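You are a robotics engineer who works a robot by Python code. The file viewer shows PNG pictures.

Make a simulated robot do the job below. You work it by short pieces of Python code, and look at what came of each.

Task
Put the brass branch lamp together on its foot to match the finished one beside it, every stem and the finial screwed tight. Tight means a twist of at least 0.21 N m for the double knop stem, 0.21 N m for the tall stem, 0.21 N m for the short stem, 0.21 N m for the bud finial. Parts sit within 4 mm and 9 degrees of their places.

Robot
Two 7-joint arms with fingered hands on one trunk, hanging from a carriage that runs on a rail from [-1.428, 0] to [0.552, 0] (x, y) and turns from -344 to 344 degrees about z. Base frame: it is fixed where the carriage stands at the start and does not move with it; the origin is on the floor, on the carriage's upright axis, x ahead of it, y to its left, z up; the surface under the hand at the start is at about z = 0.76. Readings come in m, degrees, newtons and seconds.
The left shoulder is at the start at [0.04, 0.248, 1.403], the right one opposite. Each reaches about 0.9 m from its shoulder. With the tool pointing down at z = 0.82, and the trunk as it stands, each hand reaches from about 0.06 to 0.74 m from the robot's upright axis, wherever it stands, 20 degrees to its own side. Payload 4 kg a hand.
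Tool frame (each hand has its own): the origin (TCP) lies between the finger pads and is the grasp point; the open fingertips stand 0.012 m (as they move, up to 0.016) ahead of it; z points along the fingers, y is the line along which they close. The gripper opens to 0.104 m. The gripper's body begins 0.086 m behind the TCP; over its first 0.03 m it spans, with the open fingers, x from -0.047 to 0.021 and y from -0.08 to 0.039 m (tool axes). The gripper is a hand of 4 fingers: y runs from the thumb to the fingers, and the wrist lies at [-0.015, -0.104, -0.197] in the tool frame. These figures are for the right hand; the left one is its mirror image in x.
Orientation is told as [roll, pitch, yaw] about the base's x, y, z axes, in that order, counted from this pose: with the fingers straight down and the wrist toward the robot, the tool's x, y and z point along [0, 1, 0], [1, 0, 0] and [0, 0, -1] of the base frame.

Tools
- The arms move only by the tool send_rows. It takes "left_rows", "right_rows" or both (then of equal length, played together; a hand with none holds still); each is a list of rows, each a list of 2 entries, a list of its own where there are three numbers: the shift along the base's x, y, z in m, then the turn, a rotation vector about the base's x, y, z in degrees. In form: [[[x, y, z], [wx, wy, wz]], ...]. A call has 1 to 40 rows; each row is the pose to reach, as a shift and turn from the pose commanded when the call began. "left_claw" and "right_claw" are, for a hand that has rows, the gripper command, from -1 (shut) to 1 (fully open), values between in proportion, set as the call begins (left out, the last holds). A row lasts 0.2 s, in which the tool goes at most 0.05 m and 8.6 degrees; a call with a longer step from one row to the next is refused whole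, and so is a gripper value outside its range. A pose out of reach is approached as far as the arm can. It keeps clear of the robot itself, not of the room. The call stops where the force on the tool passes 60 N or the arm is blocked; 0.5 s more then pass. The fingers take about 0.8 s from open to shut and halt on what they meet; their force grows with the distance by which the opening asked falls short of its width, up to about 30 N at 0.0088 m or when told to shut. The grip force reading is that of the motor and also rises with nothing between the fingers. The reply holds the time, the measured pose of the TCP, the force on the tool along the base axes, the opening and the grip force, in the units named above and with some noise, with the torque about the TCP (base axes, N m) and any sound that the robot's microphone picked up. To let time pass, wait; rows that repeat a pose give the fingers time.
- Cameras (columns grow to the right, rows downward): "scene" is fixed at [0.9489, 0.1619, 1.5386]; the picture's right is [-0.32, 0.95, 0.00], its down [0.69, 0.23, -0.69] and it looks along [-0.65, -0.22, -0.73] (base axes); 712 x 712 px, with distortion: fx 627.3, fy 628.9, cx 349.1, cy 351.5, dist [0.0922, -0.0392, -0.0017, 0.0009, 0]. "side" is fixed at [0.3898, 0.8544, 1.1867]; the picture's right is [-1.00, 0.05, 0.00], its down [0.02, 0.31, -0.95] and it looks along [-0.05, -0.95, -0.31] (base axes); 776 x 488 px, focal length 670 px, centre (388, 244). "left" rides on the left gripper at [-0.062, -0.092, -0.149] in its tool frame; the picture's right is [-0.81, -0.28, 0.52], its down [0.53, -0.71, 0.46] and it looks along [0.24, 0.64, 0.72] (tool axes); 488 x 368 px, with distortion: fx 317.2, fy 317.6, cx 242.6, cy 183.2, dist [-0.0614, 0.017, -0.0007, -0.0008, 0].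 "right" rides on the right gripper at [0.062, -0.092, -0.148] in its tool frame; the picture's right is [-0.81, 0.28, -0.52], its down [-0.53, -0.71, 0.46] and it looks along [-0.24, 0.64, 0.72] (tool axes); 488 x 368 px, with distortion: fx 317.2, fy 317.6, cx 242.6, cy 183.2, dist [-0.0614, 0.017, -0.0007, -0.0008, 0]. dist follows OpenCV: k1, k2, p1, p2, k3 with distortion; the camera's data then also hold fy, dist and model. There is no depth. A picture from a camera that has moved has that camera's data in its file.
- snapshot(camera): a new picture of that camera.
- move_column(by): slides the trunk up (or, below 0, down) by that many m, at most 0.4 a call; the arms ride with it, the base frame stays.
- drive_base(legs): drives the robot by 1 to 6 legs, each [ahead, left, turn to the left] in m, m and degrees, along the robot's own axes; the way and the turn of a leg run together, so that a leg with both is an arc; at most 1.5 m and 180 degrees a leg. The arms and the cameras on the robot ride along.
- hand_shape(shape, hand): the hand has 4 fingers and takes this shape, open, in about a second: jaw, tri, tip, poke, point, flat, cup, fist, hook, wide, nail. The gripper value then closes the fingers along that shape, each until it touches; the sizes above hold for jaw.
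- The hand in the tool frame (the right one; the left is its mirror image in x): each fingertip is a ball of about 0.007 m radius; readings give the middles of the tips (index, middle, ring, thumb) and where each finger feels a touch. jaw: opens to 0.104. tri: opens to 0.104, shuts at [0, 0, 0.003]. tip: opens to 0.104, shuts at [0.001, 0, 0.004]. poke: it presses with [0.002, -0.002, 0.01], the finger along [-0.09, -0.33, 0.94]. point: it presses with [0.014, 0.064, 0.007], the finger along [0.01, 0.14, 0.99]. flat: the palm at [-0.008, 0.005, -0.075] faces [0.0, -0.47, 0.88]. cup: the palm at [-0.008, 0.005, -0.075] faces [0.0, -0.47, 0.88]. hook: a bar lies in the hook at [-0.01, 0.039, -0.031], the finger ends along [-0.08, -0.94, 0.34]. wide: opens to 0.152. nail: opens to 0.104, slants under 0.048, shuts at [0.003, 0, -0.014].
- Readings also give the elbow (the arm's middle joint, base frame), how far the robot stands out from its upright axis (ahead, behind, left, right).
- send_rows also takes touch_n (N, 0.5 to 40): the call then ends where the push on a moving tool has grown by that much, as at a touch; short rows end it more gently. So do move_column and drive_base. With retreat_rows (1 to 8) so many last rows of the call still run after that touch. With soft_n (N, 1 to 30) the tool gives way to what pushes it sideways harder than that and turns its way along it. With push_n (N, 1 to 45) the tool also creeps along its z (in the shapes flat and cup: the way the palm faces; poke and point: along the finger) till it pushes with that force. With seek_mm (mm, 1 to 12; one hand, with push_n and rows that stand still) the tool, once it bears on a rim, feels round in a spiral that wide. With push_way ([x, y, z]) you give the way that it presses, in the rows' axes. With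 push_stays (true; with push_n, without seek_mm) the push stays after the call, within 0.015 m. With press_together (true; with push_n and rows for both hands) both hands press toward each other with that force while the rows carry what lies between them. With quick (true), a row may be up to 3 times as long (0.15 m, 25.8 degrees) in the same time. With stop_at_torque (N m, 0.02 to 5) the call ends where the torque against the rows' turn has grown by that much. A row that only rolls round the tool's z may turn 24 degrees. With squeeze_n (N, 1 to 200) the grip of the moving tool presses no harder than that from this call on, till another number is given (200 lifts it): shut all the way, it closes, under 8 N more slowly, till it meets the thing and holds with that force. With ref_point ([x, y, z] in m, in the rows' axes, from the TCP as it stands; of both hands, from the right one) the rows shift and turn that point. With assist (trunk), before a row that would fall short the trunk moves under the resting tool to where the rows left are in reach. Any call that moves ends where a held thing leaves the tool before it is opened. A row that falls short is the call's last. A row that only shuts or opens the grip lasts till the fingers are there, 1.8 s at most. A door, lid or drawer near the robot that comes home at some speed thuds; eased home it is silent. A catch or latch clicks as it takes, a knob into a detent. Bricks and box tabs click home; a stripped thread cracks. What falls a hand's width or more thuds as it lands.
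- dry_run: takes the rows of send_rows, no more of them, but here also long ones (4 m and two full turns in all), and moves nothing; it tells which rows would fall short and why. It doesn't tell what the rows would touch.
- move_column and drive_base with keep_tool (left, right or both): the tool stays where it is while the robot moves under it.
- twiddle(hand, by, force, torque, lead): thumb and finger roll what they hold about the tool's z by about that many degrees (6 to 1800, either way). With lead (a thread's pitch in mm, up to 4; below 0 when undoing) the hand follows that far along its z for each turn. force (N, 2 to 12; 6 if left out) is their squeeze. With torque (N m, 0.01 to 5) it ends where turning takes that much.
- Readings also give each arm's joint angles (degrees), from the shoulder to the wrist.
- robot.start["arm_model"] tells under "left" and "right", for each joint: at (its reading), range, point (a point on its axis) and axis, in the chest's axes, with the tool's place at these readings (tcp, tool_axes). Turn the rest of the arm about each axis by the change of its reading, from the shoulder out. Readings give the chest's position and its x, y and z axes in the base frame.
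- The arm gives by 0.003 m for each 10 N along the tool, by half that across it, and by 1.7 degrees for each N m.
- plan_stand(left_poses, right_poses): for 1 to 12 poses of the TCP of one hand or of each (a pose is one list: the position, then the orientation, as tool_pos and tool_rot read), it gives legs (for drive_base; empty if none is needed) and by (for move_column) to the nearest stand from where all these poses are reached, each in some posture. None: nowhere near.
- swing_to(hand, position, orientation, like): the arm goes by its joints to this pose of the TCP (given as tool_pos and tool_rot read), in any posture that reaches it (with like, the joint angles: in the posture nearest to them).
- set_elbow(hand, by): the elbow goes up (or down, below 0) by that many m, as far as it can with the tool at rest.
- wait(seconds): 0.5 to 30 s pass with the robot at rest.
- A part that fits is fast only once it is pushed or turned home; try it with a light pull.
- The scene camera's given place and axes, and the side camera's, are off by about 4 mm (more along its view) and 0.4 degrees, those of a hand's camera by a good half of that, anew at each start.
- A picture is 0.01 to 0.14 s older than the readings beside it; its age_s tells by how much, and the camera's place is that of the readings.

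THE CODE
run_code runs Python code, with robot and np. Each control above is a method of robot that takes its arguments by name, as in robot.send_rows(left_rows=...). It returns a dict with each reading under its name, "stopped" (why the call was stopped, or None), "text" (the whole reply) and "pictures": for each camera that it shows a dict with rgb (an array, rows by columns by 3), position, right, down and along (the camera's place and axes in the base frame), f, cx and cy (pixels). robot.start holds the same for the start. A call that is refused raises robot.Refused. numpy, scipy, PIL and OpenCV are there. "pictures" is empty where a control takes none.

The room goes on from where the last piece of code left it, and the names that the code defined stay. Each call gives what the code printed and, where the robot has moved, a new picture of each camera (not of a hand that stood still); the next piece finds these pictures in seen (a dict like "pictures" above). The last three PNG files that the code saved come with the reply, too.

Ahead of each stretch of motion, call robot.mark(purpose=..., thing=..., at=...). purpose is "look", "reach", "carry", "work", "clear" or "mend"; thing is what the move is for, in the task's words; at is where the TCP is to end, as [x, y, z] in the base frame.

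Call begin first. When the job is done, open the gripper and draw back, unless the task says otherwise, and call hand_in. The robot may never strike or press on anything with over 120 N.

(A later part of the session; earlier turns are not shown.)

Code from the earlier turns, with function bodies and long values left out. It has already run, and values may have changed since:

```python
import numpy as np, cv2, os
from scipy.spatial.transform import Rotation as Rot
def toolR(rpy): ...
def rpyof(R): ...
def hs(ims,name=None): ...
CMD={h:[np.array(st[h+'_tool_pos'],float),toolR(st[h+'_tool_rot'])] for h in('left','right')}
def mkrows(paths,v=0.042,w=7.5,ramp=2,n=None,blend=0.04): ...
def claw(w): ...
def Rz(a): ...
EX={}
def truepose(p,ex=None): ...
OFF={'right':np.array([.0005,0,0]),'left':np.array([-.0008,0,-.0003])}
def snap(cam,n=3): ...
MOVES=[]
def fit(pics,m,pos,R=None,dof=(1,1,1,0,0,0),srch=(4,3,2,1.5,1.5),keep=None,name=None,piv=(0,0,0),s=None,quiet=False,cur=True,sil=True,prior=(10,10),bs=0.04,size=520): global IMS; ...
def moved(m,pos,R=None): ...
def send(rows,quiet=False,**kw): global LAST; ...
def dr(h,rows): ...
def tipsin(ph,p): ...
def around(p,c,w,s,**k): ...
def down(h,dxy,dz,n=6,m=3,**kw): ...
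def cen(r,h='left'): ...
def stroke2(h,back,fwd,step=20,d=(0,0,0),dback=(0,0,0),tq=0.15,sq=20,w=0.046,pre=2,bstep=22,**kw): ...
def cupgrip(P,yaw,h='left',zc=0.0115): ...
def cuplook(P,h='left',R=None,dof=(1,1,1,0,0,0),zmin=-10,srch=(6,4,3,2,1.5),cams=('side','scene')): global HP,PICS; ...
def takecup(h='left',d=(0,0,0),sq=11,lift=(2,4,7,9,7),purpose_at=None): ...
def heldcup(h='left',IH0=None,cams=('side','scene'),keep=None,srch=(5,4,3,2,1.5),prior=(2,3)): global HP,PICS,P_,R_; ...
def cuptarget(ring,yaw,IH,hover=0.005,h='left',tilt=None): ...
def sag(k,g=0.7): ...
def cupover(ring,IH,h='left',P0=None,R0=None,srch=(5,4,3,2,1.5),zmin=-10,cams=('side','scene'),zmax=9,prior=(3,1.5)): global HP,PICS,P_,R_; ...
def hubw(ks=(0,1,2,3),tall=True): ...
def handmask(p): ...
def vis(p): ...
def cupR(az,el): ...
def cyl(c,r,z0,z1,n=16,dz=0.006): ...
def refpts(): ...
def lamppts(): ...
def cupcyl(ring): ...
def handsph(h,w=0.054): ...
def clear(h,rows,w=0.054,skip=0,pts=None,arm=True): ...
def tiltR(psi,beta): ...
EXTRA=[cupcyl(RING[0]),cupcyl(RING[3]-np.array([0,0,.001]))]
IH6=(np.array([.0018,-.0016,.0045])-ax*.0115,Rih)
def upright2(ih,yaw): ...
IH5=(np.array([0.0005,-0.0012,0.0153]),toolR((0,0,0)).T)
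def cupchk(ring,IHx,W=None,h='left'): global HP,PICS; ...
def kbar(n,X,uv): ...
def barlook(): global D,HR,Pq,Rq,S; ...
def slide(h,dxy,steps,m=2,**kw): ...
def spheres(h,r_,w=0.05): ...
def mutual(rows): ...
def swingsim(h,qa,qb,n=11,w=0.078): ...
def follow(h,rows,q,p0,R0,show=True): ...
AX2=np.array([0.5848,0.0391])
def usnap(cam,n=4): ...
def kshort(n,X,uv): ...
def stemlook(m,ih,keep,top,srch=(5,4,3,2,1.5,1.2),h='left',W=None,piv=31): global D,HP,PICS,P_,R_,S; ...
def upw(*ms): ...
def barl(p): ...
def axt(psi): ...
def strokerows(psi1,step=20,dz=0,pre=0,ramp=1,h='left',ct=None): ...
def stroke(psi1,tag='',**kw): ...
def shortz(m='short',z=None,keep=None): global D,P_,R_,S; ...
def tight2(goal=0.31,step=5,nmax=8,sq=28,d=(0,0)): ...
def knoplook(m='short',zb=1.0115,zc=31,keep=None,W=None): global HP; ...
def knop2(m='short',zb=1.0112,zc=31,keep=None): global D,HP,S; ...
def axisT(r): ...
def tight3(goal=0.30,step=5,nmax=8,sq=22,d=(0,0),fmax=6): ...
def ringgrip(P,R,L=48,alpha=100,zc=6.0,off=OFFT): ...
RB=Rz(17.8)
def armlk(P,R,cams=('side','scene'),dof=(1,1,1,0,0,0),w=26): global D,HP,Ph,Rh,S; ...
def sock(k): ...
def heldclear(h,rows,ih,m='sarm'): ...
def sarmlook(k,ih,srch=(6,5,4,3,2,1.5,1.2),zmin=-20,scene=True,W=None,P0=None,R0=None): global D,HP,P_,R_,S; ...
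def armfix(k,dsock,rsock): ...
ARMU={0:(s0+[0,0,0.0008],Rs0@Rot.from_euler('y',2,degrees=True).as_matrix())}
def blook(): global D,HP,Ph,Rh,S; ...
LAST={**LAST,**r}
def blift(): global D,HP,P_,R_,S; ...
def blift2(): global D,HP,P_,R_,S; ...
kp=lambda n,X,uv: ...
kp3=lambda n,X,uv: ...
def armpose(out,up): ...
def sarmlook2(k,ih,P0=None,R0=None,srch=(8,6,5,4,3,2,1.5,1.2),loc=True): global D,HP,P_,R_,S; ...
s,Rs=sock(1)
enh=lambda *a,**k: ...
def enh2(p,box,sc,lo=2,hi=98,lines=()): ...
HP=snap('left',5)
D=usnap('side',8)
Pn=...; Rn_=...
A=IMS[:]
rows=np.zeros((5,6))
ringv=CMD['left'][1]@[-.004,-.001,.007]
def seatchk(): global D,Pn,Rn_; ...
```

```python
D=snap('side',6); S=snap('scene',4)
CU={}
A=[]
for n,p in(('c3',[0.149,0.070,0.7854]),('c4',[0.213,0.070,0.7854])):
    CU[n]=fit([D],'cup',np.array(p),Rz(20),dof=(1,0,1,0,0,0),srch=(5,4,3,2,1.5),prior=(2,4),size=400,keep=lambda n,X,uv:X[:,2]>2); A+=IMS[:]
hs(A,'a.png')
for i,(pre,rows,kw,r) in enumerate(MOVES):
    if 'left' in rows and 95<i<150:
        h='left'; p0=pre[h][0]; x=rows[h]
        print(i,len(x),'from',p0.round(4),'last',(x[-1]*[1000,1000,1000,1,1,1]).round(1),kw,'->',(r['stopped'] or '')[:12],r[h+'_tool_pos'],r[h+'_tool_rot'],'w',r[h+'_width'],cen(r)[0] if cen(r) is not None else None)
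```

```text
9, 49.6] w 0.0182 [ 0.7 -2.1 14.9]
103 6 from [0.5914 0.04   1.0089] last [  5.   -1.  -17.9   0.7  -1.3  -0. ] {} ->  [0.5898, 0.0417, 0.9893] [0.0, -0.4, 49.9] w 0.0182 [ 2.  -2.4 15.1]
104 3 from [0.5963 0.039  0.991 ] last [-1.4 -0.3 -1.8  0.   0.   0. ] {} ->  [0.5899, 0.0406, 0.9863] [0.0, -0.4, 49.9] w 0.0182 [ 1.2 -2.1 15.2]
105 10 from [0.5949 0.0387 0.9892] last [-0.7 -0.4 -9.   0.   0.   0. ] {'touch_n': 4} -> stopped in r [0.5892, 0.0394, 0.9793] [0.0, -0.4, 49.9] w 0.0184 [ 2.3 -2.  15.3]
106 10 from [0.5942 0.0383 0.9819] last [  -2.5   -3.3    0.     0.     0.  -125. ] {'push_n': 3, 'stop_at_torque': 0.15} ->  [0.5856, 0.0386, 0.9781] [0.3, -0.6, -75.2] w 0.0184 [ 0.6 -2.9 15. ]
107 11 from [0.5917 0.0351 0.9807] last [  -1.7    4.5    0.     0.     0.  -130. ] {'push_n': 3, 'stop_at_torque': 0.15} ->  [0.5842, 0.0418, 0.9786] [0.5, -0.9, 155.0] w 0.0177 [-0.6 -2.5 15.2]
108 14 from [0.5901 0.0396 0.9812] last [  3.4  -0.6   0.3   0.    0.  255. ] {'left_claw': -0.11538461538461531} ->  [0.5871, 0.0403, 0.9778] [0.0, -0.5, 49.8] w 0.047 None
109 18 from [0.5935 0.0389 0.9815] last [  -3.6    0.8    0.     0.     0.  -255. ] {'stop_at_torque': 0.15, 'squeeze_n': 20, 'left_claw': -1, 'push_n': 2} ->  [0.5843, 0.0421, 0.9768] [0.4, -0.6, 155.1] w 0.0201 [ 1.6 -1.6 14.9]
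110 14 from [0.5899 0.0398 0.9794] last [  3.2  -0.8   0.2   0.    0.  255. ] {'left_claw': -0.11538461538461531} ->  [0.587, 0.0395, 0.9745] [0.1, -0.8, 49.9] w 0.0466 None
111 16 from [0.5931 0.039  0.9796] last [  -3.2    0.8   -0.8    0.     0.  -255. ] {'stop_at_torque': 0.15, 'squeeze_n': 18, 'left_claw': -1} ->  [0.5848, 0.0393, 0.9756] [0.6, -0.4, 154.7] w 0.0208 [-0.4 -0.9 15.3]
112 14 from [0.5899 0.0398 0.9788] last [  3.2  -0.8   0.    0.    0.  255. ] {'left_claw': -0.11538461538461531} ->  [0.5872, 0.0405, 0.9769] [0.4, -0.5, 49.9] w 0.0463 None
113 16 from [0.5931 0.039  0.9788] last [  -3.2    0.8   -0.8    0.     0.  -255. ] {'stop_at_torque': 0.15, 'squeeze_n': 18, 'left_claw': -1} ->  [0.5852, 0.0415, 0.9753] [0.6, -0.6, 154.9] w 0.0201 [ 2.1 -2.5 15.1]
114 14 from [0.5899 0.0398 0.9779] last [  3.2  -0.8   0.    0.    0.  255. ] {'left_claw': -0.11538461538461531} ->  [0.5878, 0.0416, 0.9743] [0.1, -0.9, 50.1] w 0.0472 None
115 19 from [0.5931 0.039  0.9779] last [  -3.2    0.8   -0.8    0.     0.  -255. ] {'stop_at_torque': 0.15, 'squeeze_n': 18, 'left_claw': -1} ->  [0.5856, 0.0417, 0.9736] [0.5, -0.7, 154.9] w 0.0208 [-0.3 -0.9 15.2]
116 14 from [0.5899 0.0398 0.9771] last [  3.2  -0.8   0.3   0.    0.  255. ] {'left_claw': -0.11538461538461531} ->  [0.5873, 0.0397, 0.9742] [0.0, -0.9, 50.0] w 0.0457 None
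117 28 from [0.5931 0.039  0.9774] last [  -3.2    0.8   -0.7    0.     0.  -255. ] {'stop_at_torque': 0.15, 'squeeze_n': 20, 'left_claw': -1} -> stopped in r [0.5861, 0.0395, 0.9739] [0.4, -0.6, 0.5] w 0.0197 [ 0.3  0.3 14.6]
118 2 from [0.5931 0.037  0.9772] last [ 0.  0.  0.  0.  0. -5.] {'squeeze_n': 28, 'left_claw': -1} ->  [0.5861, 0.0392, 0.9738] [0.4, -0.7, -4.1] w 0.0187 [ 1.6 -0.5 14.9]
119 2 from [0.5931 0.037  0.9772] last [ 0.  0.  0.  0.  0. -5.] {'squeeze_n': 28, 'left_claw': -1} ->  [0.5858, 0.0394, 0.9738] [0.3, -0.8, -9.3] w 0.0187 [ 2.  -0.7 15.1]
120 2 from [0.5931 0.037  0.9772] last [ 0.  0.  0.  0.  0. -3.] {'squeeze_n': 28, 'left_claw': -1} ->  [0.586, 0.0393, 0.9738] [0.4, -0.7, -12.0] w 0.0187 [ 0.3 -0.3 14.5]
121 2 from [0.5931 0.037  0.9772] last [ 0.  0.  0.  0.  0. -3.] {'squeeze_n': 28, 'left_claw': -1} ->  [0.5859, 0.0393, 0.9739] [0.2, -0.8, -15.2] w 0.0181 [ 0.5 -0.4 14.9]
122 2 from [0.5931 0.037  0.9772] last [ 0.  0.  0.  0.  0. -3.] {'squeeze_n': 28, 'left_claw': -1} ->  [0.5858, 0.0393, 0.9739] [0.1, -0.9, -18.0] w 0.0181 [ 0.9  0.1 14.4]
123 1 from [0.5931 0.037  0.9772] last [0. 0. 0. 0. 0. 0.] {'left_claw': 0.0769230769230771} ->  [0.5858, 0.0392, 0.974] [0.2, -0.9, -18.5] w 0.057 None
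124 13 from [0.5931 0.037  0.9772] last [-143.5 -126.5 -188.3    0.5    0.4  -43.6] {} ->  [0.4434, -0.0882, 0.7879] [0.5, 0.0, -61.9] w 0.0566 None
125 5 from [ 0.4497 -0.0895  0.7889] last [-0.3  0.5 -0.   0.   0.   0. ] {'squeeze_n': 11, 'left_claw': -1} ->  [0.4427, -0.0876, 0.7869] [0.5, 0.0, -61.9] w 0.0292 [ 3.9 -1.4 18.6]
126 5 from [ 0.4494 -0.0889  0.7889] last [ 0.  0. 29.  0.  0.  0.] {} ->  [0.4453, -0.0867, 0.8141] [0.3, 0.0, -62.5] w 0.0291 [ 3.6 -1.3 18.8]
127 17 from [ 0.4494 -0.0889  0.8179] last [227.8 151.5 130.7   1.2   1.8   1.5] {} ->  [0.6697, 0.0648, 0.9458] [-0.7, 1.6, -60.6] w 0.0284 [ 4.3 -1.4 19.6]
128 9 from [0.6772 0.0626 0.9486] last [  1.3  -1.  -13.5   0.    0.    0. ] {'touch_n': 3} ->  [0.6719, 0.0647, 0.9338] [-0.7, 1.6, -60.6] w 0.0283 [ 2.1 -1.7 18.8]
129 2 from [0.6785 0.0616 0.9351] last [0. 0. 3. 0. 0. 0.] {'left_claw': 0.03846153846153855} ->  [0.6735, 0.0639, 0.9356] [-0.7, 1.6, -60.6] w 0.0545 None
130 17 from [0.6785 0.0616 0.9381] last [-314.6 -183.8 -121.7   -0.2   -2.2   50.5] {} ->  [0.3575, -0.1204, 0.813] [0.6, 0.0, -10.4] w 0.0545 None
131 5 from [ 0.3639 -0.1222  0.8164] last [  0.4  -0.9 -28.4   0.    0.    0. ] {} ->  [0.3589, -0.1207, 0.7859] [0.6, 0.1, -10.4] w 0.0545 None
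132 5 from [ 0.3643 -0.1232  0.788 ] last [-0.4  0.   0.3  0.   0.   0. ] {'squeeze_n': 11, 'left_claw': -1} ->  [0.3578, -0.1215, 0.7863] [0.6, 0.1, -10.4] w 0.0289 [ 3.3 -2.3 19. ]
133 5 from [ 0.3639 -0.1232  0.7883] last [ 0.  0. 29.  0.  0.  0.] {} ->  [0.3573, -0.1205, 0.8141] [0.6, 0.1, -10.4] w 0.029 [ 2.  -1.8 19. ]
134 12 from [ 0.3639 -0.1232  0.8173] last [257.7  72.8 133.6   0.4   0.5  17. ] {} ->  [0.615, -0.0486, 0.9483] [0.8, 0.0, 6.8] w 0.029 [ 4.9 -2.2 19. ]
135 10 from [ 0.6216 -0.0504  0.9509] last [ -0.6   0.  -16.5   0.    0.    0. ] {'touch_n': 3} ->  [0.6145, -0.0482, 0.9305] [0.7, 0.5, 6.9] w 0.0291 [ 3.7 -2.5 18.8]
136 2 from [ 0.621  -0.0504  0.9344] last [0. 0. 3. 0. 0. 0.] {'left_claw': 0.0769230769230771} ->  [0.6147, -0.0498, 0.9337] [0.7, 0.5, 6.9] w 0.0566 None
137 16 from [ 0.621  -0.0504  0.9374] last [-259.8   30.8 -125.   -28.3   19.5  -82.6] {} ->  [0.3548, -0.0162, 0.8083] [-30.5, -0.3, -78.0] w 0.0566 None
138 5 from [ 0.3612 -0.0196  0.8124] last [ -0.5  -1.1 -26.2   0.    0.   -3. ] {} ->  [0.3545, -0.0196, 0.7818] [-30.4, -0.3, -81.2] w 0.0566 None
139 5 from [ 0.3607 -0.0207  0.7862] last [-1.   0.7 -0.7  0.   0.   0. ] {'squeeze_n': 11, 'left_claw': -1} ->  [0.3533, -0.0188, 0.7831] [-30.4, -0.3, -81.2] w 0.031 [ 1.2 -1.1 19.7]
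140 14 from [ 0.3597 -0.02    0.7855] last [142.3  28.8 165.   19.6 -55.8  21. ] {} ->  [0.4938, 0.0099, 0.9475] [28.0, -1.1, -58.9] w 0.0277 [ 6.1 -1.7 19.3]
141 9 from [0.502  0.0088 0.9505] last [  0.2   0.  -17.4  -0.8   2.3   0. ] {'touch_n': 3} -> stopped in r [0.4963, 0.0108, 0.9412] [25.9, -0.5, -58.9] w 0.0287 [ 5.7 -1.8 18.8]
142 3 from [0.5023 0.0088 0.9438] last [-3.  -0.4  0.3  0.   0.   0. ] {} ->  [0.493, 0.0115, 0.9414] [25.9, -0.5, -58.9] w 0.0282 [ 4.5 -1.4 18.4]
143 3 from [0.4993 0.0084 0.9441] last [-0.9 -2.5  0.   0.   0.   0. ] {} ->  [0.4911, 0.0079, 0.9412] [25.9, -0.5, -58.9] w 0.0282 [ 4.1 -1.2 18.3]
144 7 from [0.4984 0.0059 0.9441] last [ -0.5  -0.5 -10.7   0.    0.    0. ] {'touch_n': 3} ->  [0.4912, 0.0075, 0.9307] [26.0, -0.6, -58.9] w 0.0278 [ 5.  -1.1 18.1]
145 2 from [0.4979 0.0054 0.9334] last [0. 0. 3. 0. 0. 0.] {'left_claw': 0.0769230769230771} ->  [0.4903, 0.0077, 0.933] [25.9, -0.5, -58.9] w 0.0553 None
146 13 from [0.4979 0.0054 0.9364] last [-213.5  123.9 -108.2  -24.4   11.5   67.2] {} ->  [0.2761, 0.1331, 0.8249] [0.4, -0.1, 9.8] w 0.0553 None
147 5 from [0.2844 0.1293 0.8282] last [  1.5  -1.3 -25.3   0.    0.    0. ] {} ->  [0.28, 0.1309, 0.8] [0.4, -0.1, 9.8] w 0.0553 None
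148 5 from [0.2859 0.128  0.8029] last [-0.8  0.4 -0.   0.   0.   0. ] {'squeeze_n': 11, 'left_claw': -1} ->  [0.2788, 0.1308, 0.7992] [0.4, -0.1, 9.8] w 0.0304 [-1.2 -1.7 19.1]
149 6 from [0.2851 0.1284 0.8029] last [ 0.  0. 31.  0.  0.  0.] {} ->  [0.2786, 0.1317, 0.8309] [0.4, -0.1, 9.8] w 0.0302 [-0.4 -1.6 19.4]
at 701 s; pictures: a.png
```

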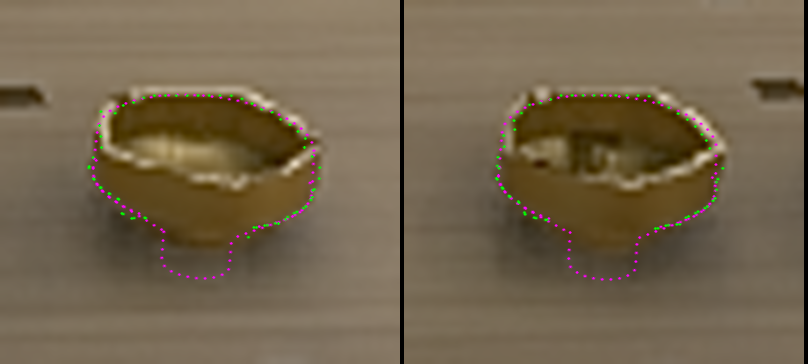

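```python
print({k:v[0].round(4) for k,v in CU.items()})
for i,(pre,rows,kw,r) in enumerate(MOVES):
    if 'left' in rows and 149<i<156:
        h='left'; p0=pre[h][0]; x=rows[h]
        print(i,len(x),'from',p0.round(4),'last',(x[-1]*[1000,1000,1000,1,1,1]).round(1),kw,'->',(r['stopped'] or '')[:12],r[h+'_tool_pos'],r[h+'_tool_rot'],'w',r[h+'_width'],cen(r)[0] if cen(r) is not None else None)
ARMU[1]=(np.array([0.5655,0.0324,1.0118]),Rs@Rot.from_euler('y',3.5,degrees=True).as_matrix())
OFF['left']=np.array([-0.0045,0.0018,-0.002])
c4=CU['c4'][0].copy(); c4[2]=0.7854
g=cupgrip(c4,-70)
p0=CMD['left'][0]
path=[(p0+[-0.012,-0.002,0.018],CMD['left'][1]),(p0+[-0.10,-0.01,0.012],toolR((0,0,-100))),(g[0]+[0.06,-0.005,0.09],g[1]),(g[0]+[0,0,0.026],g[1])]
rows=mkrows({'left':path},0.045,7.5,ramp=2,blend=0.04)['left']
dr('left',rows); clear('left',rows,w=0.04)
print((rows[:5]*[1000,1000,1000,1,1,1]).round(1))
# hand clearance at both upper rings for several yaws
hs([enh(S,CU[n][0]+[0,0,.012],20,10) for n in CU],'b.png')
```

```text
{'c3': array([0.149 , 0.07  , 0.7857]), 'c4': array([0.2136, 0.07  , 0.7856])}
150 12 from [0.2851 0.1284 0.8339] last [281.1  -3.9 112.9  -1.7  -0.7 -10. ] {} ->  [0.5583, 0.1247, 0.944] [-1.3, -0.7, 0.2] w 0.0302 [ 1.4 -0.5 18.9]
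151 3 from [0.5663 0.1245 0.9468] last [ 2.7  1.3 -2.   0.   0.   0. ] {} ->  [0.5623, 0.1268, 0.9419] [-1.6, -0.6, 0.0] w 0.0302 [ 1.9 -0.6 19.1]
152 8 from [0.569  0.1258 0.9448] last [  0.    0.4 -11.7   0.    0.    0. ] {'touch_n': 3} ->  [0.5632, 0.1288, 0.9311] [-1.4, -0.7, 0.1] w 0.0303 [ 0.  -1.  19.2]
153 2 from [0.569  0.1262 0.9331] last [0. 0. 3. 0. 0. 0.] {'left_claw': 0.0769230769230771} ->  [0.5636, 0.1268, 0.9325] [-1.5, -0.7, 0.1] w 0.0563 None
154 16 from [0.569  0.1262 0.9361] last [-532.3  -65.9  -64.7    1.8    0.3  -15. ] {'right_claw': 0.5, 'left_claw': 0.0} ->  [0.0311, 0.0629, 0.8666] [0.3, -0.5, -15.0] w 0.0523 None
155 6 from [0.0367 0.0603 0.8714] last [ -0.3   0.  -50.    0.    0.    0. ] {} ->  [0.0296, 0.0608, 0.8157] [0.3, -0.4, -15.0] w 0.0523 None
12 every row is in reach
lamp [ 27  53  92 103 101 110 116 130 153 181 202 213] 
  by [19 19 19 19  8  8 18 18 18 18 18 31] 
 ref 180.0 wall 394.0 q [-25.  51. -46. 121.   3. -30.  12.]
[[  -9.2   -1.3    9.8    0.1   -0.     0.3]
 [ -35.3   -4.1   15.6    0.7   -0.     2.8]
 [ -75.9   -7.3   12.6    1.9   -0.     7.5]
 [-113.    -3.8   -3.3    2.6    0.    13. ]
 [-142.     6.2  -30.2    2.7    0.1   18.6]]
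at 701 s; pictures: scene, side, b.png
```

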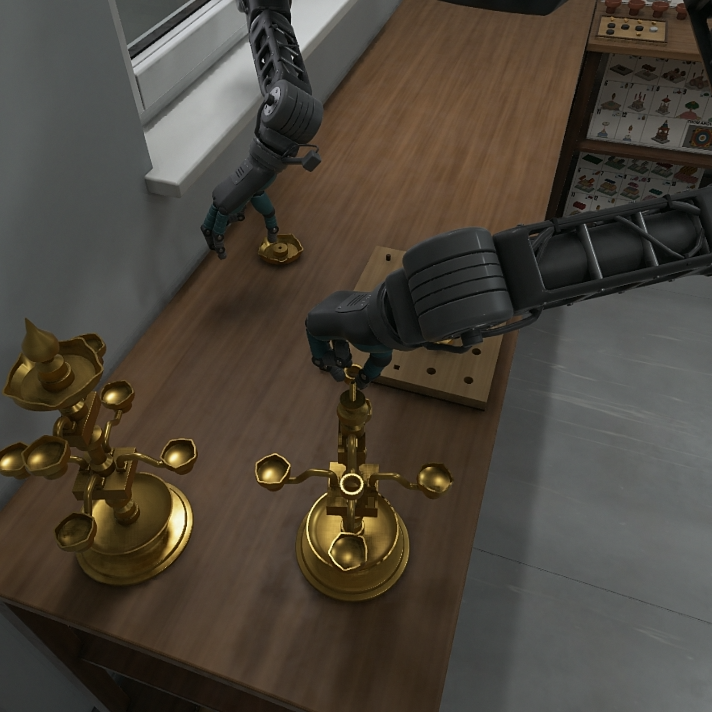

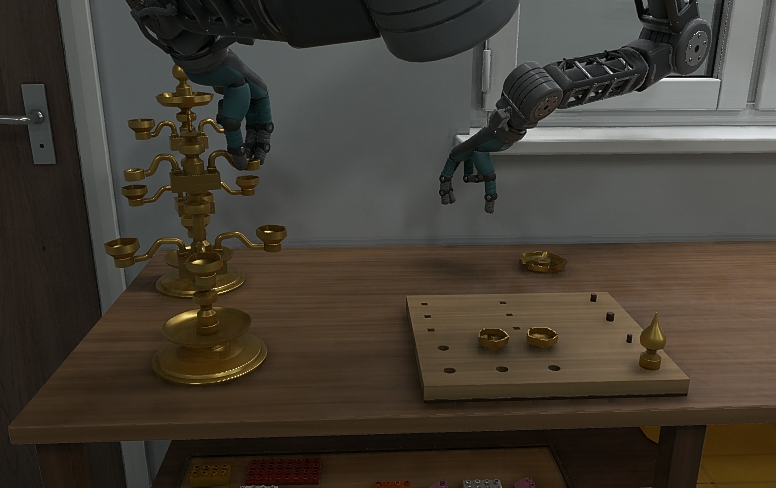

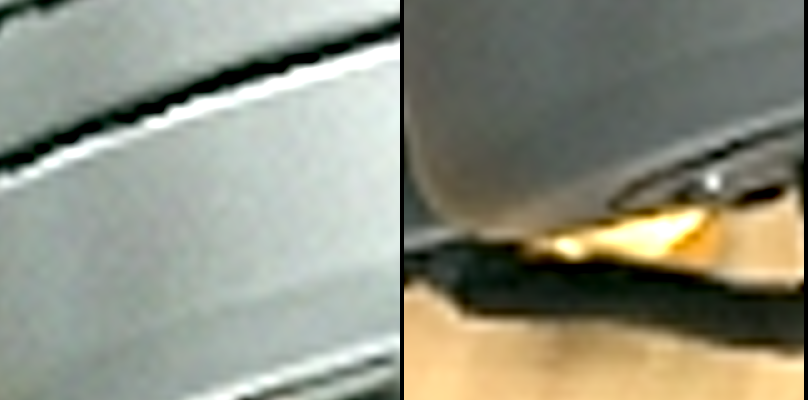

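```python
path=[(p0+[-0.004,-0.001,0.02],CMD['left'][1]),(p0+[-0.10,-0.01,0.014],toolR((0,0,-100))),(g[0]+[0.06,-0.005,0.09],g[1]),(g[0]+[0,0,0.026],g[1])]
rows=mkrows({'left':path},0.043,7.5,ramp=2,blend=0.03)['left']
rows=np.vstack([[0,0,0.0005,0,0,0],[0,0,0.002,0,0,0],rows]); print((rows[:5]*[1000,1000,1000,1,1,1]).round(1))
robot.mark(purpose='reach',thing='cup (for the far upper ring)',at=[float(x) for x in (c4+[0,0,0.04]).round(3)])
r=send({'left':rows},left_claw=claw(0.056))
D=usnap('side',8); S=usnap('scene',6)
ARMU[1]=fit([D,S],'sarm',*ARMU[1],dof=(1,1,1,1,1,1),piv=(24,0,5),srch=(5,4,3,2,1.5),prior=(2,3),size=480,keep=lambda n,X,uv:(X[:,2]>0.5)&((X[:,0]>36) if n=='scene' else (X[:,0]<99)))
A=IMS[:]
print((Rs.T@(ARMU[1][0]-s)*1000).round(1),Rot.from_matrix(Rs.T@ARMU[1][1]).as_euler('xyz',degrees=True).round(1),'ring top',(ARMU[1][0]+ARMU[1][1]@[.048,0,.010]).round(4))
hs(A+[enh(D,np.r_[AX2,1.018],70,4)],'b.png')
c,tp,tR=cuplook(c4,R=Rz(20),zmin=2)
```

```text
[[  0.    0.    0.5   0.    0.    0. ]
 [  0.    0.    2.    0.    0.    0. ]
 [ -5.5  -0.9  12.3   0.1  -0.    0.3]
 [-31.8  -3.6  18.2   0.8  -0.    3. ]
 [-73.   -7.4  15.6   1.9  -0.1   7.3]]
t 705.3 stopped: None
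  left pos [0.2148, 0.0648, 0.8255] rot [0.6, -0.3, -69.6] d(mm) [-3.9 -1.7 -2.7] F [-0.6, -0.2, 1.4] T [0.0, -0.02, -0.03] w 0.0551 ff 0.1
    q [-22.1, 51.6, -49.9, 120.3, -0.9, -30.2, 17.8] elbow [0.1236, 0.4733, 1.1919] tips [[-0.0081, 0.0349, 0.0044], [0.0078, 0.0342, 0.0046], [0.025, -0.0076, -0.0566], [-0.0002, -0.0357, 0.0033]]
fit pos [0.5649 0.0321 1.0107] rpy [  -0.8    2.1 -161.8] n [130, 50] bias [-0.17  0.14] med 0.23 sd [0.16 0.56 0.17 1.02 0.55 1.28]
[0.8 0.  0.3] [-0.8  2.1  0.4] ring top [0.5191 0.0169 1.019 ]
band centre in tool [ 4.6  2.8 36.5]
at 705 s; pictures: scene, left, side, b.png, a.png
```

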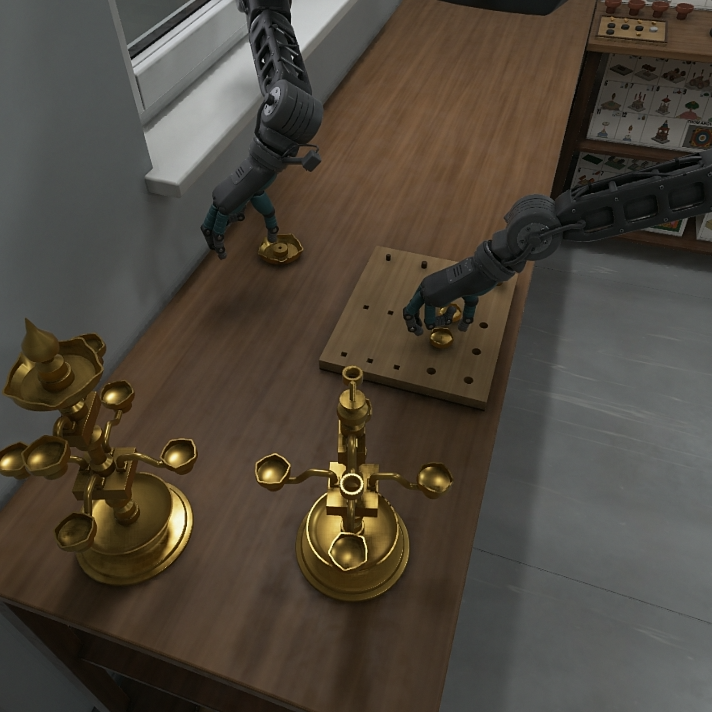

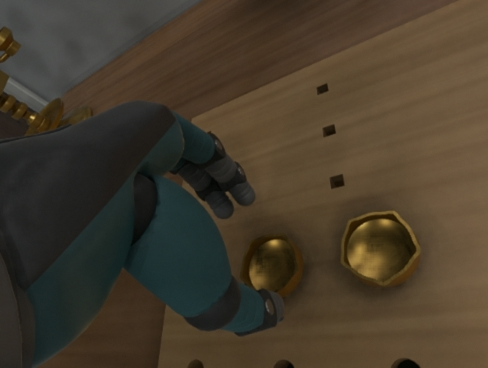

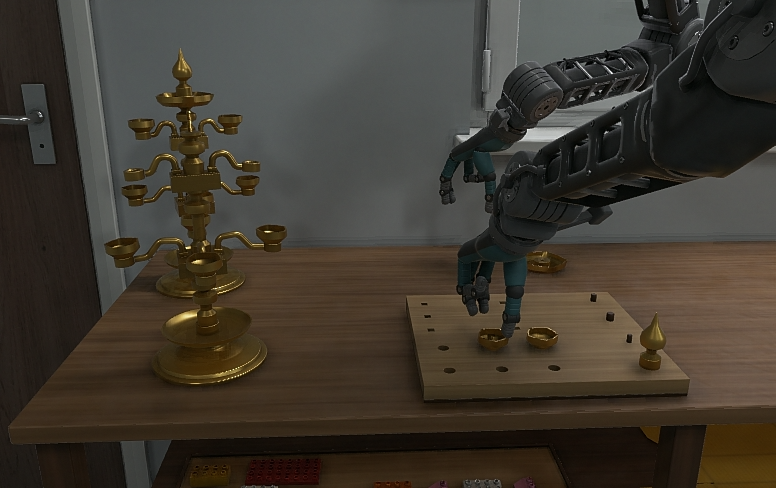

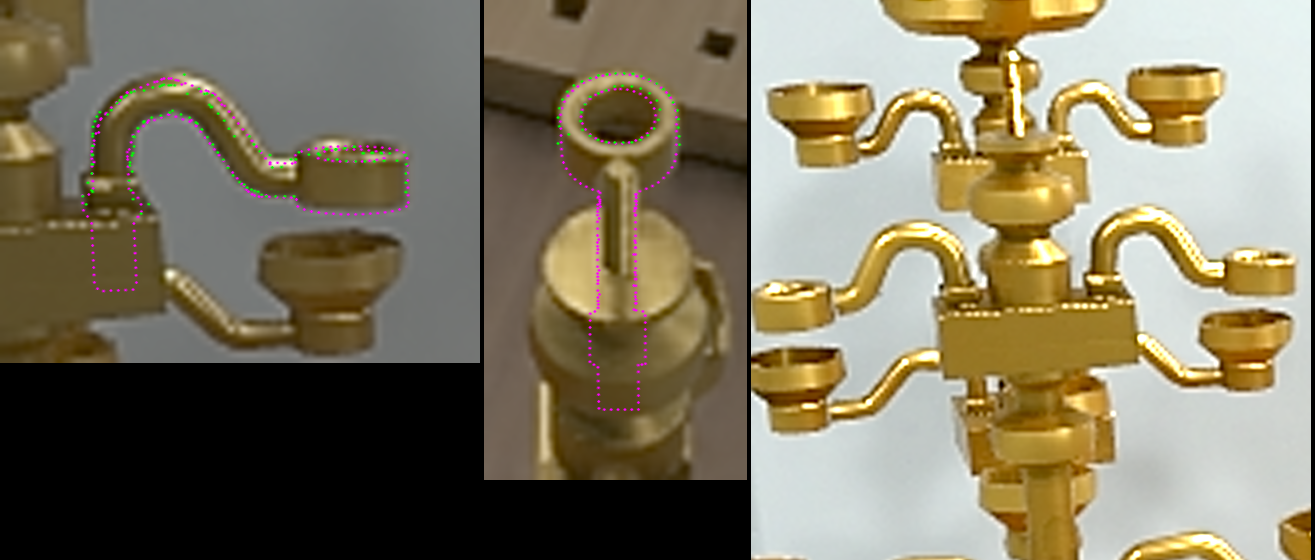

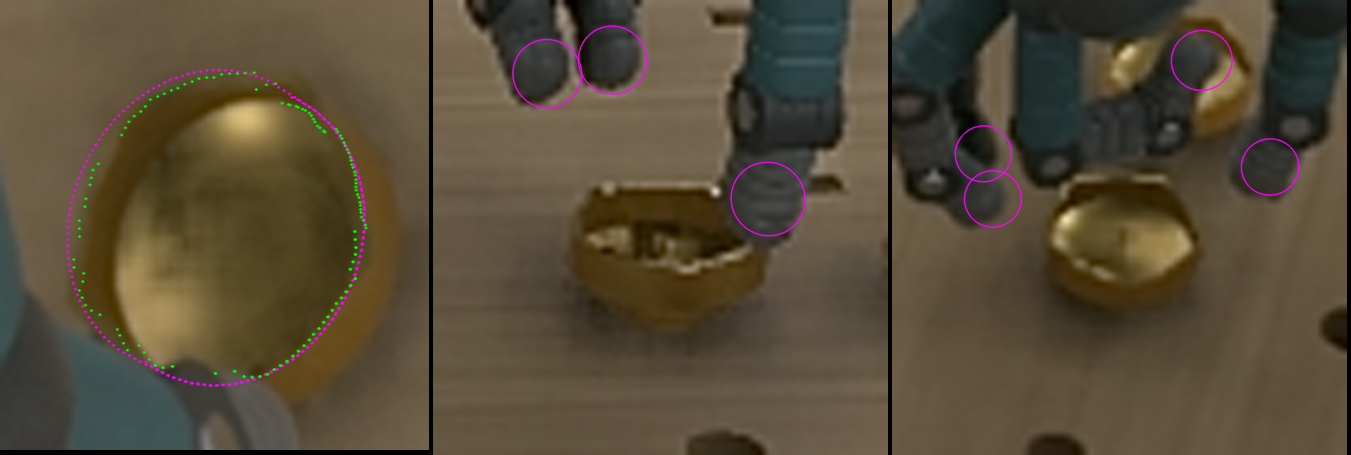

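```python
EXTRA.append(np.vstack(moved('sarm',*ARMU[1])['prims']))
D=snap('side',6); S=snap('scene',6)
c4,_=fit([D,S],'cup',c4,Rz(20),dof=(1,1,0,0,0,0),srch=(5,4,3,2,1.5),prior=(2,4),size=400,keep=lambda n,X,uv:(X[:,2]>2)&((uv[:,0]<499) if n=='side' else (uv[:,1]>333))); A=IMS[:]
EX[id(HP)]=np.r_[np.array(LAST['left_tool_pos'])-(CMD['left'][0]+OFF['left']),0,0,0]; tp,tR=truepose(HP)
print('by fixed',(tR.T@(c4+[0,0,.0115]-tp)*1000).round(1))
Ph,Rh=fit([HP],'cup',c4,Rz(20),dof=(1,1,1,0,0,0),srch=(4,3,2,1.5),prior=(2,2),size=450,keep=lambda n,X,uv:(X[:,2]>2)&(uv[:,1]<287))
print('by hand',(tR.T@(Ph+[0,0,.0115]-tp)*1000).round(1))
hs(A+IMS,'a.png')
```

```text
fit pos [0.2135 0.0699 0.7854] rpy [ 0.  0. 20.] n [34, 47] bias [ 0.11 -0.13] med 0.16 sd [0.28 0.28]
by fixed [ 0.2 -5.4 28.6]
fit pos [0.213  0.0687 0.7853] rpy [ 0.  0. 20.] n [116] bias [-0.03] med 0.2 sd [0.37 0.29 0.77]
by hand [-0.6 -4.4 28.7]
at 705 s; pictures: a.png
```

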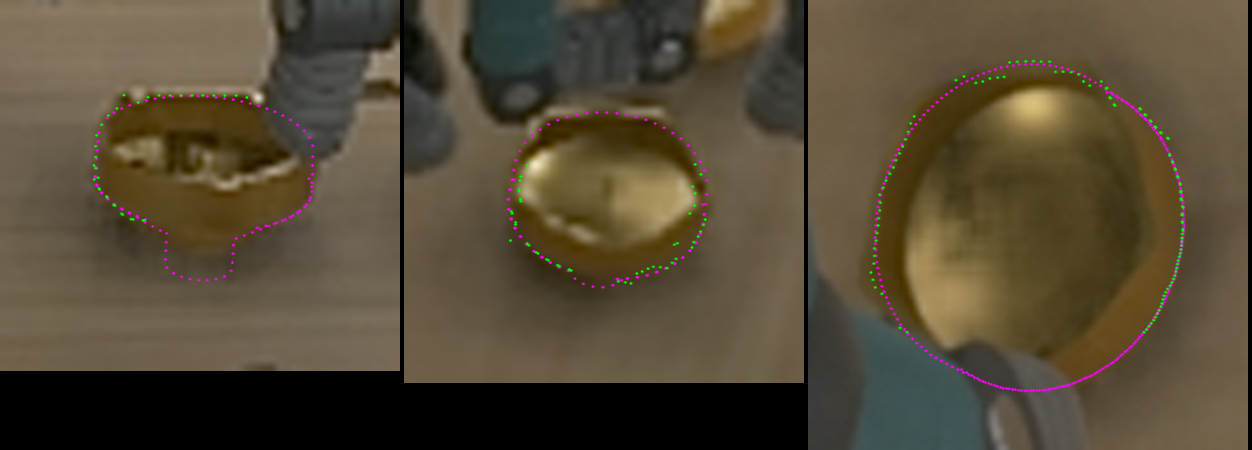

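```python
robot.mark(purpose='reach',thing='cup (for the far upper ring)',at=[0.2135,0.068,0.800])
r=down('left',(-1.0,1.5),25.0,n=5)
def cuplook2(P):
    global HP
    HP=snap('left',3); EX[id(HP)]=np.r_[np.array(LAST['left_tool_pos'])-(CMD['left'][0]+OFF['left']),0,0,0]; tp,tR=truepose(HP)
    a=(tR.T@(P+[0,0,.0115]-tp)*1000); print('by fixed',a.round(1))
    Ph,Rh=fit([HP],'cup',P,Rz(20),dof=(1,1,1,0,0,0),srch=(4,3,2,1.5),prior=(2,2),size=450,keep=lambda n,X,uv:(X[:,2]>2)&(uv[:,1]<280)&(uv[:,0]>236),quiet=True)
    b=(tR.T@(Ph+[0,0,.0115]-tp)*1000); print('by hand',b.round(1)); A=IMS[:]
    hs(A+[around(p,P+[0,0,.015],35,6.5,lines=tipsin(HP,p)) for p in (snap('side',2),snap('scene',2))],'a.png'); return a,b,tR
a,b,tR=cuplook2(c4)
```

```text
t 706.6 stopped: None
  left pos [0.2129, 0.0696, 0.7979] rot [0.6, -0.3, -69.8] d(mm) [-4.8  1.6 -5.3] F [-0.2, 0.8, -0.9] T [0.01, 0.02, 0.01] w 0.0551 ff 0.0
    q [-21.7, 49.6, -50.4, 115.2, -1.5, -26.8, 17.2] elbow [0.122, 0.4632, 1.1817] tips [[-0.0081, 0.0349, 0.0044], [0.0078, 0.0342, 0.0046], [0.025, -0.0076, -0.0566], [-0.0002, -0.0357, 0.0033]]
by fixed [ 0.6 -0.1  1. ]
by hand [1.9 0.4 0.4]
at 707 s; pictures: scene, left, side, a.png
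```

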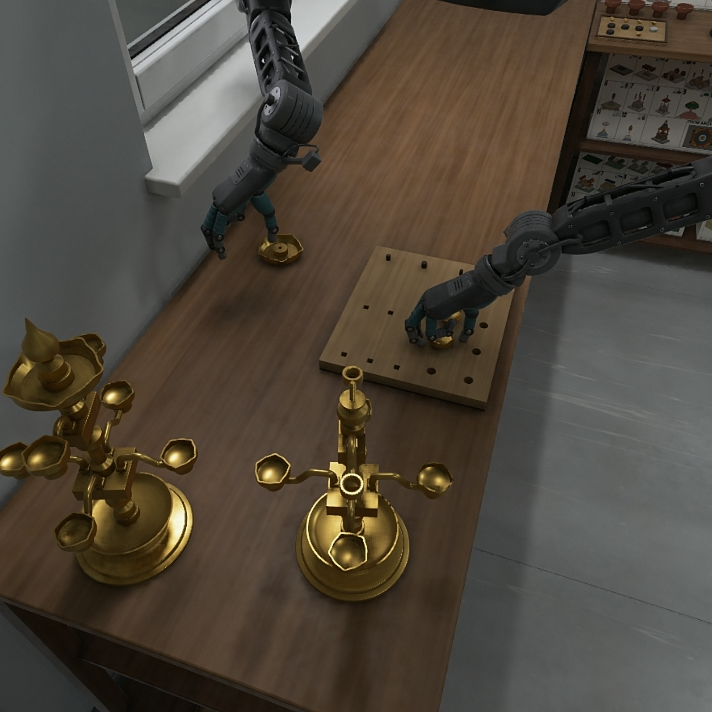

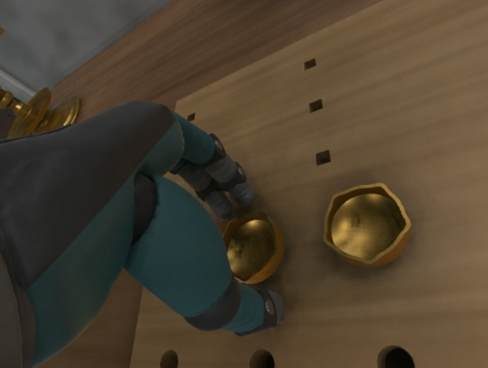

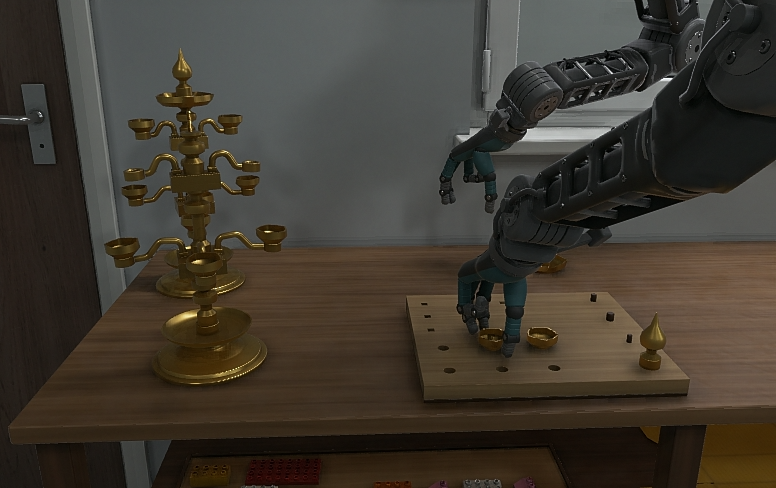

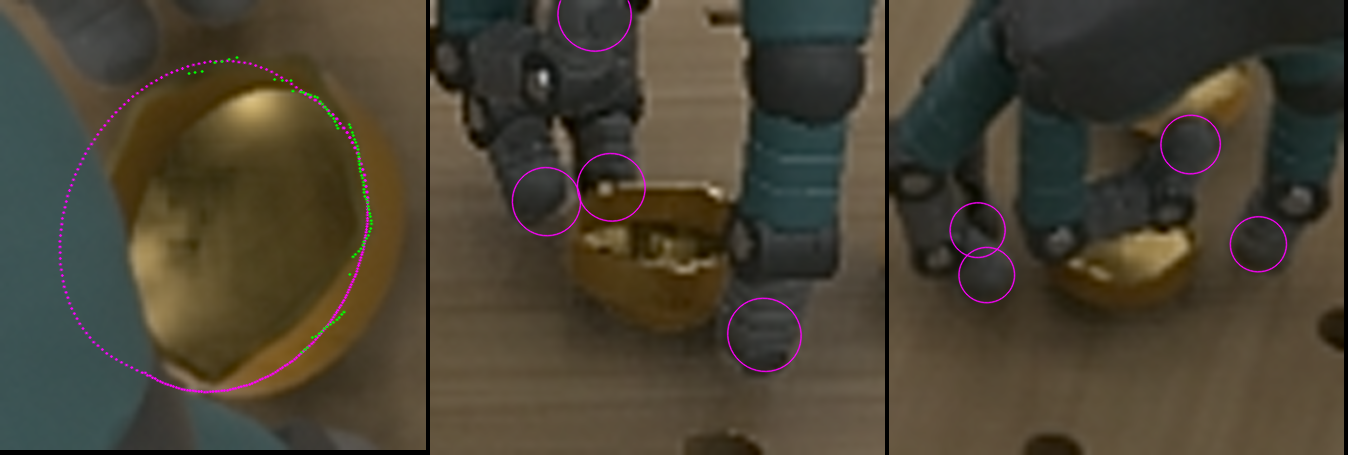

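```python
ring0=ARMU[0][0]+ARMU[0][1]@[.048,0,.010]; ring1=ARMU[1][0]+ARMU[1][1]@[.048,0,.010]; print(ring0,ring1)
ok=takecup(d=(0,-0.4,0.5),lift=(2,3,5,8,8,5),purpose_at=[0.651,0.059,1.045])
print(cen(LAST))
HP=snap('left',3); D=snap('side',6); S=snap('scene',6)
rp=np.array(LAST['left_tool_pos']); rR=toolR(LAST['left_tool_rot'])
EX[id(HP)]=np.r_[rp-(CMD['left'][0]+OFF['left']),0,0,0]
P_,R_=fit([D,S],'cup',rp+rR@[0,-.0012,.0145],Rz(20),dof=(1,1,1,1,1,0),piv=(0,0,4),srch=(5,4,3,2,1.5),prior=(3,2),size=420,keep=lambda n,X,uv:(X[:,2]<9)); 
print((rR.T@(P_-rp)*1000).round(1),np.degrees(R_[:2,2]).round(1)); hs(IMS+[around(HP,P_,50,4.2,gain=1.5)],'a.png')
```

```text
[0.6509 0.059  1.0185] [0.5191 0.0169 1.019 ]
t 709.0 stopped: None
  left pos [0.2127, 0.0703, 0.8005] rot [0.6, -0.2, -69.8] d(mm) [-5.   2.7 -3.2] F [-0.1, -0.5, -0.1] T [-0.01, 0.01, 0.05] w 0.0307 ff 7.9
    q [-21.7, 49.8, -50.4, 115.5, -1.4, -27.0, 17.3] elbow [0.122, 0.4632, 1.1817] tips [[-0.0091, 0.0219, 0.0041], [0.0092, 0.0223, 0.0026], [0.0252, -0.0061, -0.063], [0.0009, -0.025, 0.0032]]
  | left_mean force: [0.23, -0.06, 0.11]
  | left_touch: [[-0.0091, 0.0162, 0.0028], [0.0053, 0.0177, 0.0032], -, [0.0003, -0.0189, 0.0027]]
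  | right_mean force: [-0.24, -0.02, 0.17]
ok True
t 710.6 stopped: None
  left pos [0.2127, 0.0684, 0.8327] rot [0.6, -0.1, -69.6] d(mm) [-5.   0.8 -2. ] F [-0.7, -0.2, -1.5] T [0.02, 0.04, 0.02] w 0.0301 ff 11.0
    q [-23.1, 52.9, -49.1, 122.0, -0.9, -30.7, 18.1] elbow [0.1226, 0.4759, 1.1966] tips [[-0.0083, 0.0218, 0.0048], [0.0089, 0.021, 0.0032], [0.0254, -0.0041, -0.0656], [-0.0006, -0.0248, 0.003]]
  | left_touch: [[-0.0093, 0.0171, 0.004], [0.0056, 0.0185, 0.0035], -, [0.0004, -0.0192, 0.0031]]
[[-0.2  0.1 19.3]
 [-0.7 -0.9 23.9]]
fit pos [0.2117 0.0694 0.8166] rpy [-0.2 -1.4 20. ] n [31, 34] bias [ 0.12 -0.16] med 0.26 sd [0.34 0.37 0.48 0.99 0.88]
[-0.8 -1.3 16.1] [-1.3 -0.3]
at 711 s; pictures: scene, left, side, a.png
```

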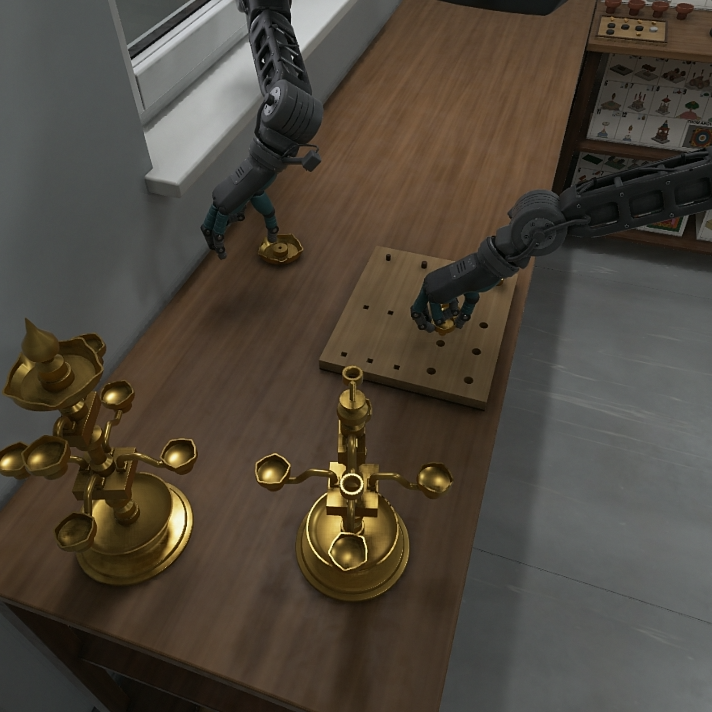

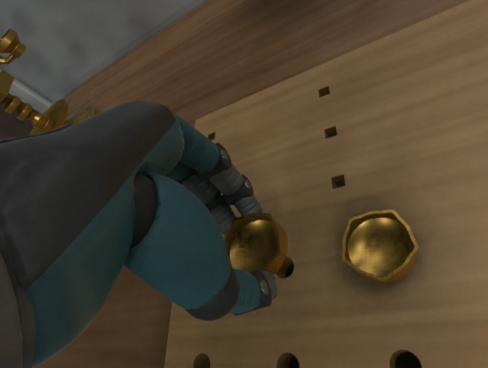

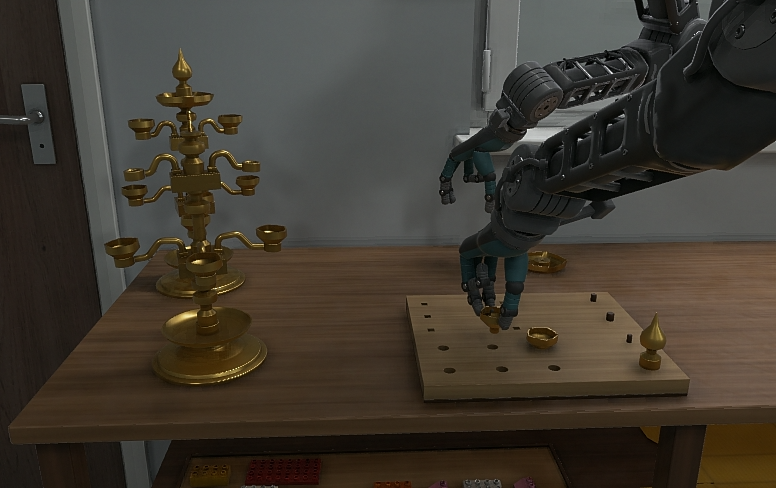

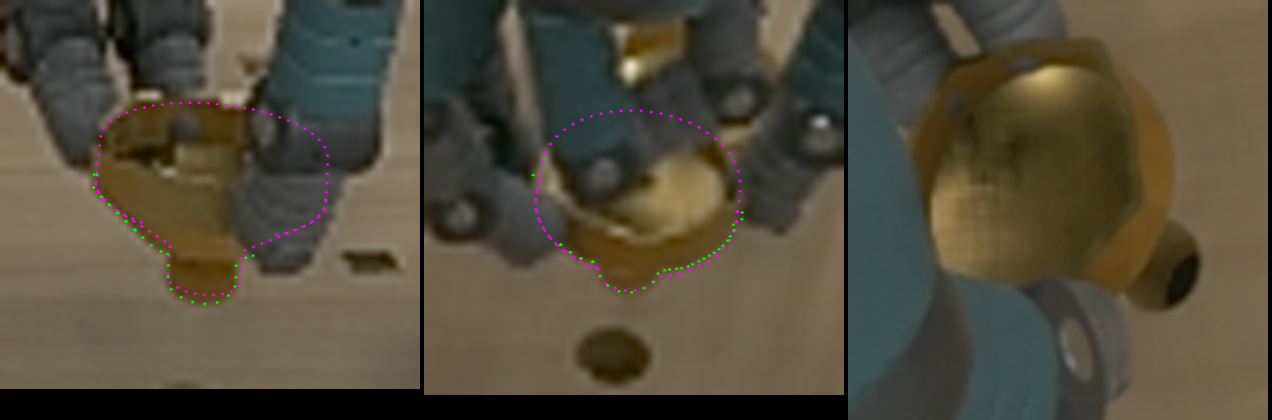

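```python
IH6=(np.array([-0.0005,-0.0012,0.0158]),toolR(0).T)
OFF['left']=np.array([-0.005,0.002,-0.0015])
tl=Rot.from_rotvec(np.radians(RB@[0,2.0,0])).as_matrix()
p0=CMD['left'][0]
for yaw in(-60,-72):
    hov=cuptarget(ring0,yaw,IH6,hover=0.005,tilt=tl); print(hov[0].round(4),rpyof(hov[1]))
    path=[(p0+[0.03,0.01,0.05],CMD['left'][1]),(np.array([0.52,0.145,1.06]),hov[1]),(np.array([0.645,0.135,1.07]),hov[1]),(hov[0]+[0.002,0.01,0.012],hov[1]),hov]
    rows=mkrows({'left':path},0.043,7.5,ramp=3,blend=0.05)['left']
    dr('left',rows); clear('left',rows,w=0.034); heldclear('left',rows,IH6,'cup')
```

```text
Traceback (most recent call last):
  File "code298", line 1, in <module>
    IH6=(np.array([-0.0005,-0.0012,0.0158]),toolR(0).T)
                                            ~~~~~^^^
  File "code7", line 3, in toolR
    def toolR(rpy): return Rot.from_euler('xyz',rpy,degrees=True).as_matrix()@RT0
                           ~~~~~~~~~~~~~~^^^^^^^^^^^^^^^^^^^^^^^^
ValueError: Expected `angles` to be at most 2-dimensional with width equal to number of axes specified, got () for shape
at 711 s; pictures: none, as the robot has not moved
```

```python
IH6=(np.array([-0.0005,-0.0012,0.0158]),IH5[1].copy())
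OFF['left']=np.array([-0.005,0.002,-0.0015])
tl=Rot.from_rotvec(np.radians(RB@[0,2.0,0])).as_matrix()
p0=CMD['left'][0]
for yaw in(-60,-72):
    hov=cuptarget(ring0,yaw,IH6,hover=0.005,tilt=tl); print(hov[0].round(4),rpyof(hov[1]))
    path=[(p0+[0.03,0.01,0.05],CMD['left'][1]),(np.array([0.52,0.145,1.06]),hov[1]),(np.array([0.645,0.135,1.07]),hov[1]),(hov[0]+[0.002,0.01,0.012],hov[1]),hov]
    rows=mkrows({'left':path},0.043,7.5,ramp=3,blend=0.05)['left']
    dr('left',rows); clear('left',rows,w=0.034); heldclear('left',rows,IH6,'cup')
```

```text
[0.6575 0.0564 1.0498] [ -1.9549   0.4226 -60.0072]
17 every row is in reach
lamp [207 195 176 148 125 113  92  77  71  69  57  46  53  38  28  24  18] 
  by [18 18 18 18 18 12 18 12 12 12  4  4  4  0  0  0 19] 
 ref 194.0 wall 448.0 q [ 40.  46. -42.  87.  70. -61. -19.]
held [262 247 224 193 163 138 120 113 103  98  87  72  69  47  21  12   7]
[0.6573 0.0562 1.0498] [ -2.       0.007  -72.0001]
17 every row is in reach
lamp [207 195 176 149 126 112  91  77  70  70  56  46  48  38  25  23  18] 
  by [18 18 18 18 18 18 18 18 12 18 12  4  4  0  0  0 19] 
 ref 193.0 wall 446.0 q [ 43.  44. -43.  81.  80. -64. -36.]
held [262 247 224 193 163 138 120 113 103  98  87  72  69  47  21  12   7]
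at 711 s; pictures: scene, side
```

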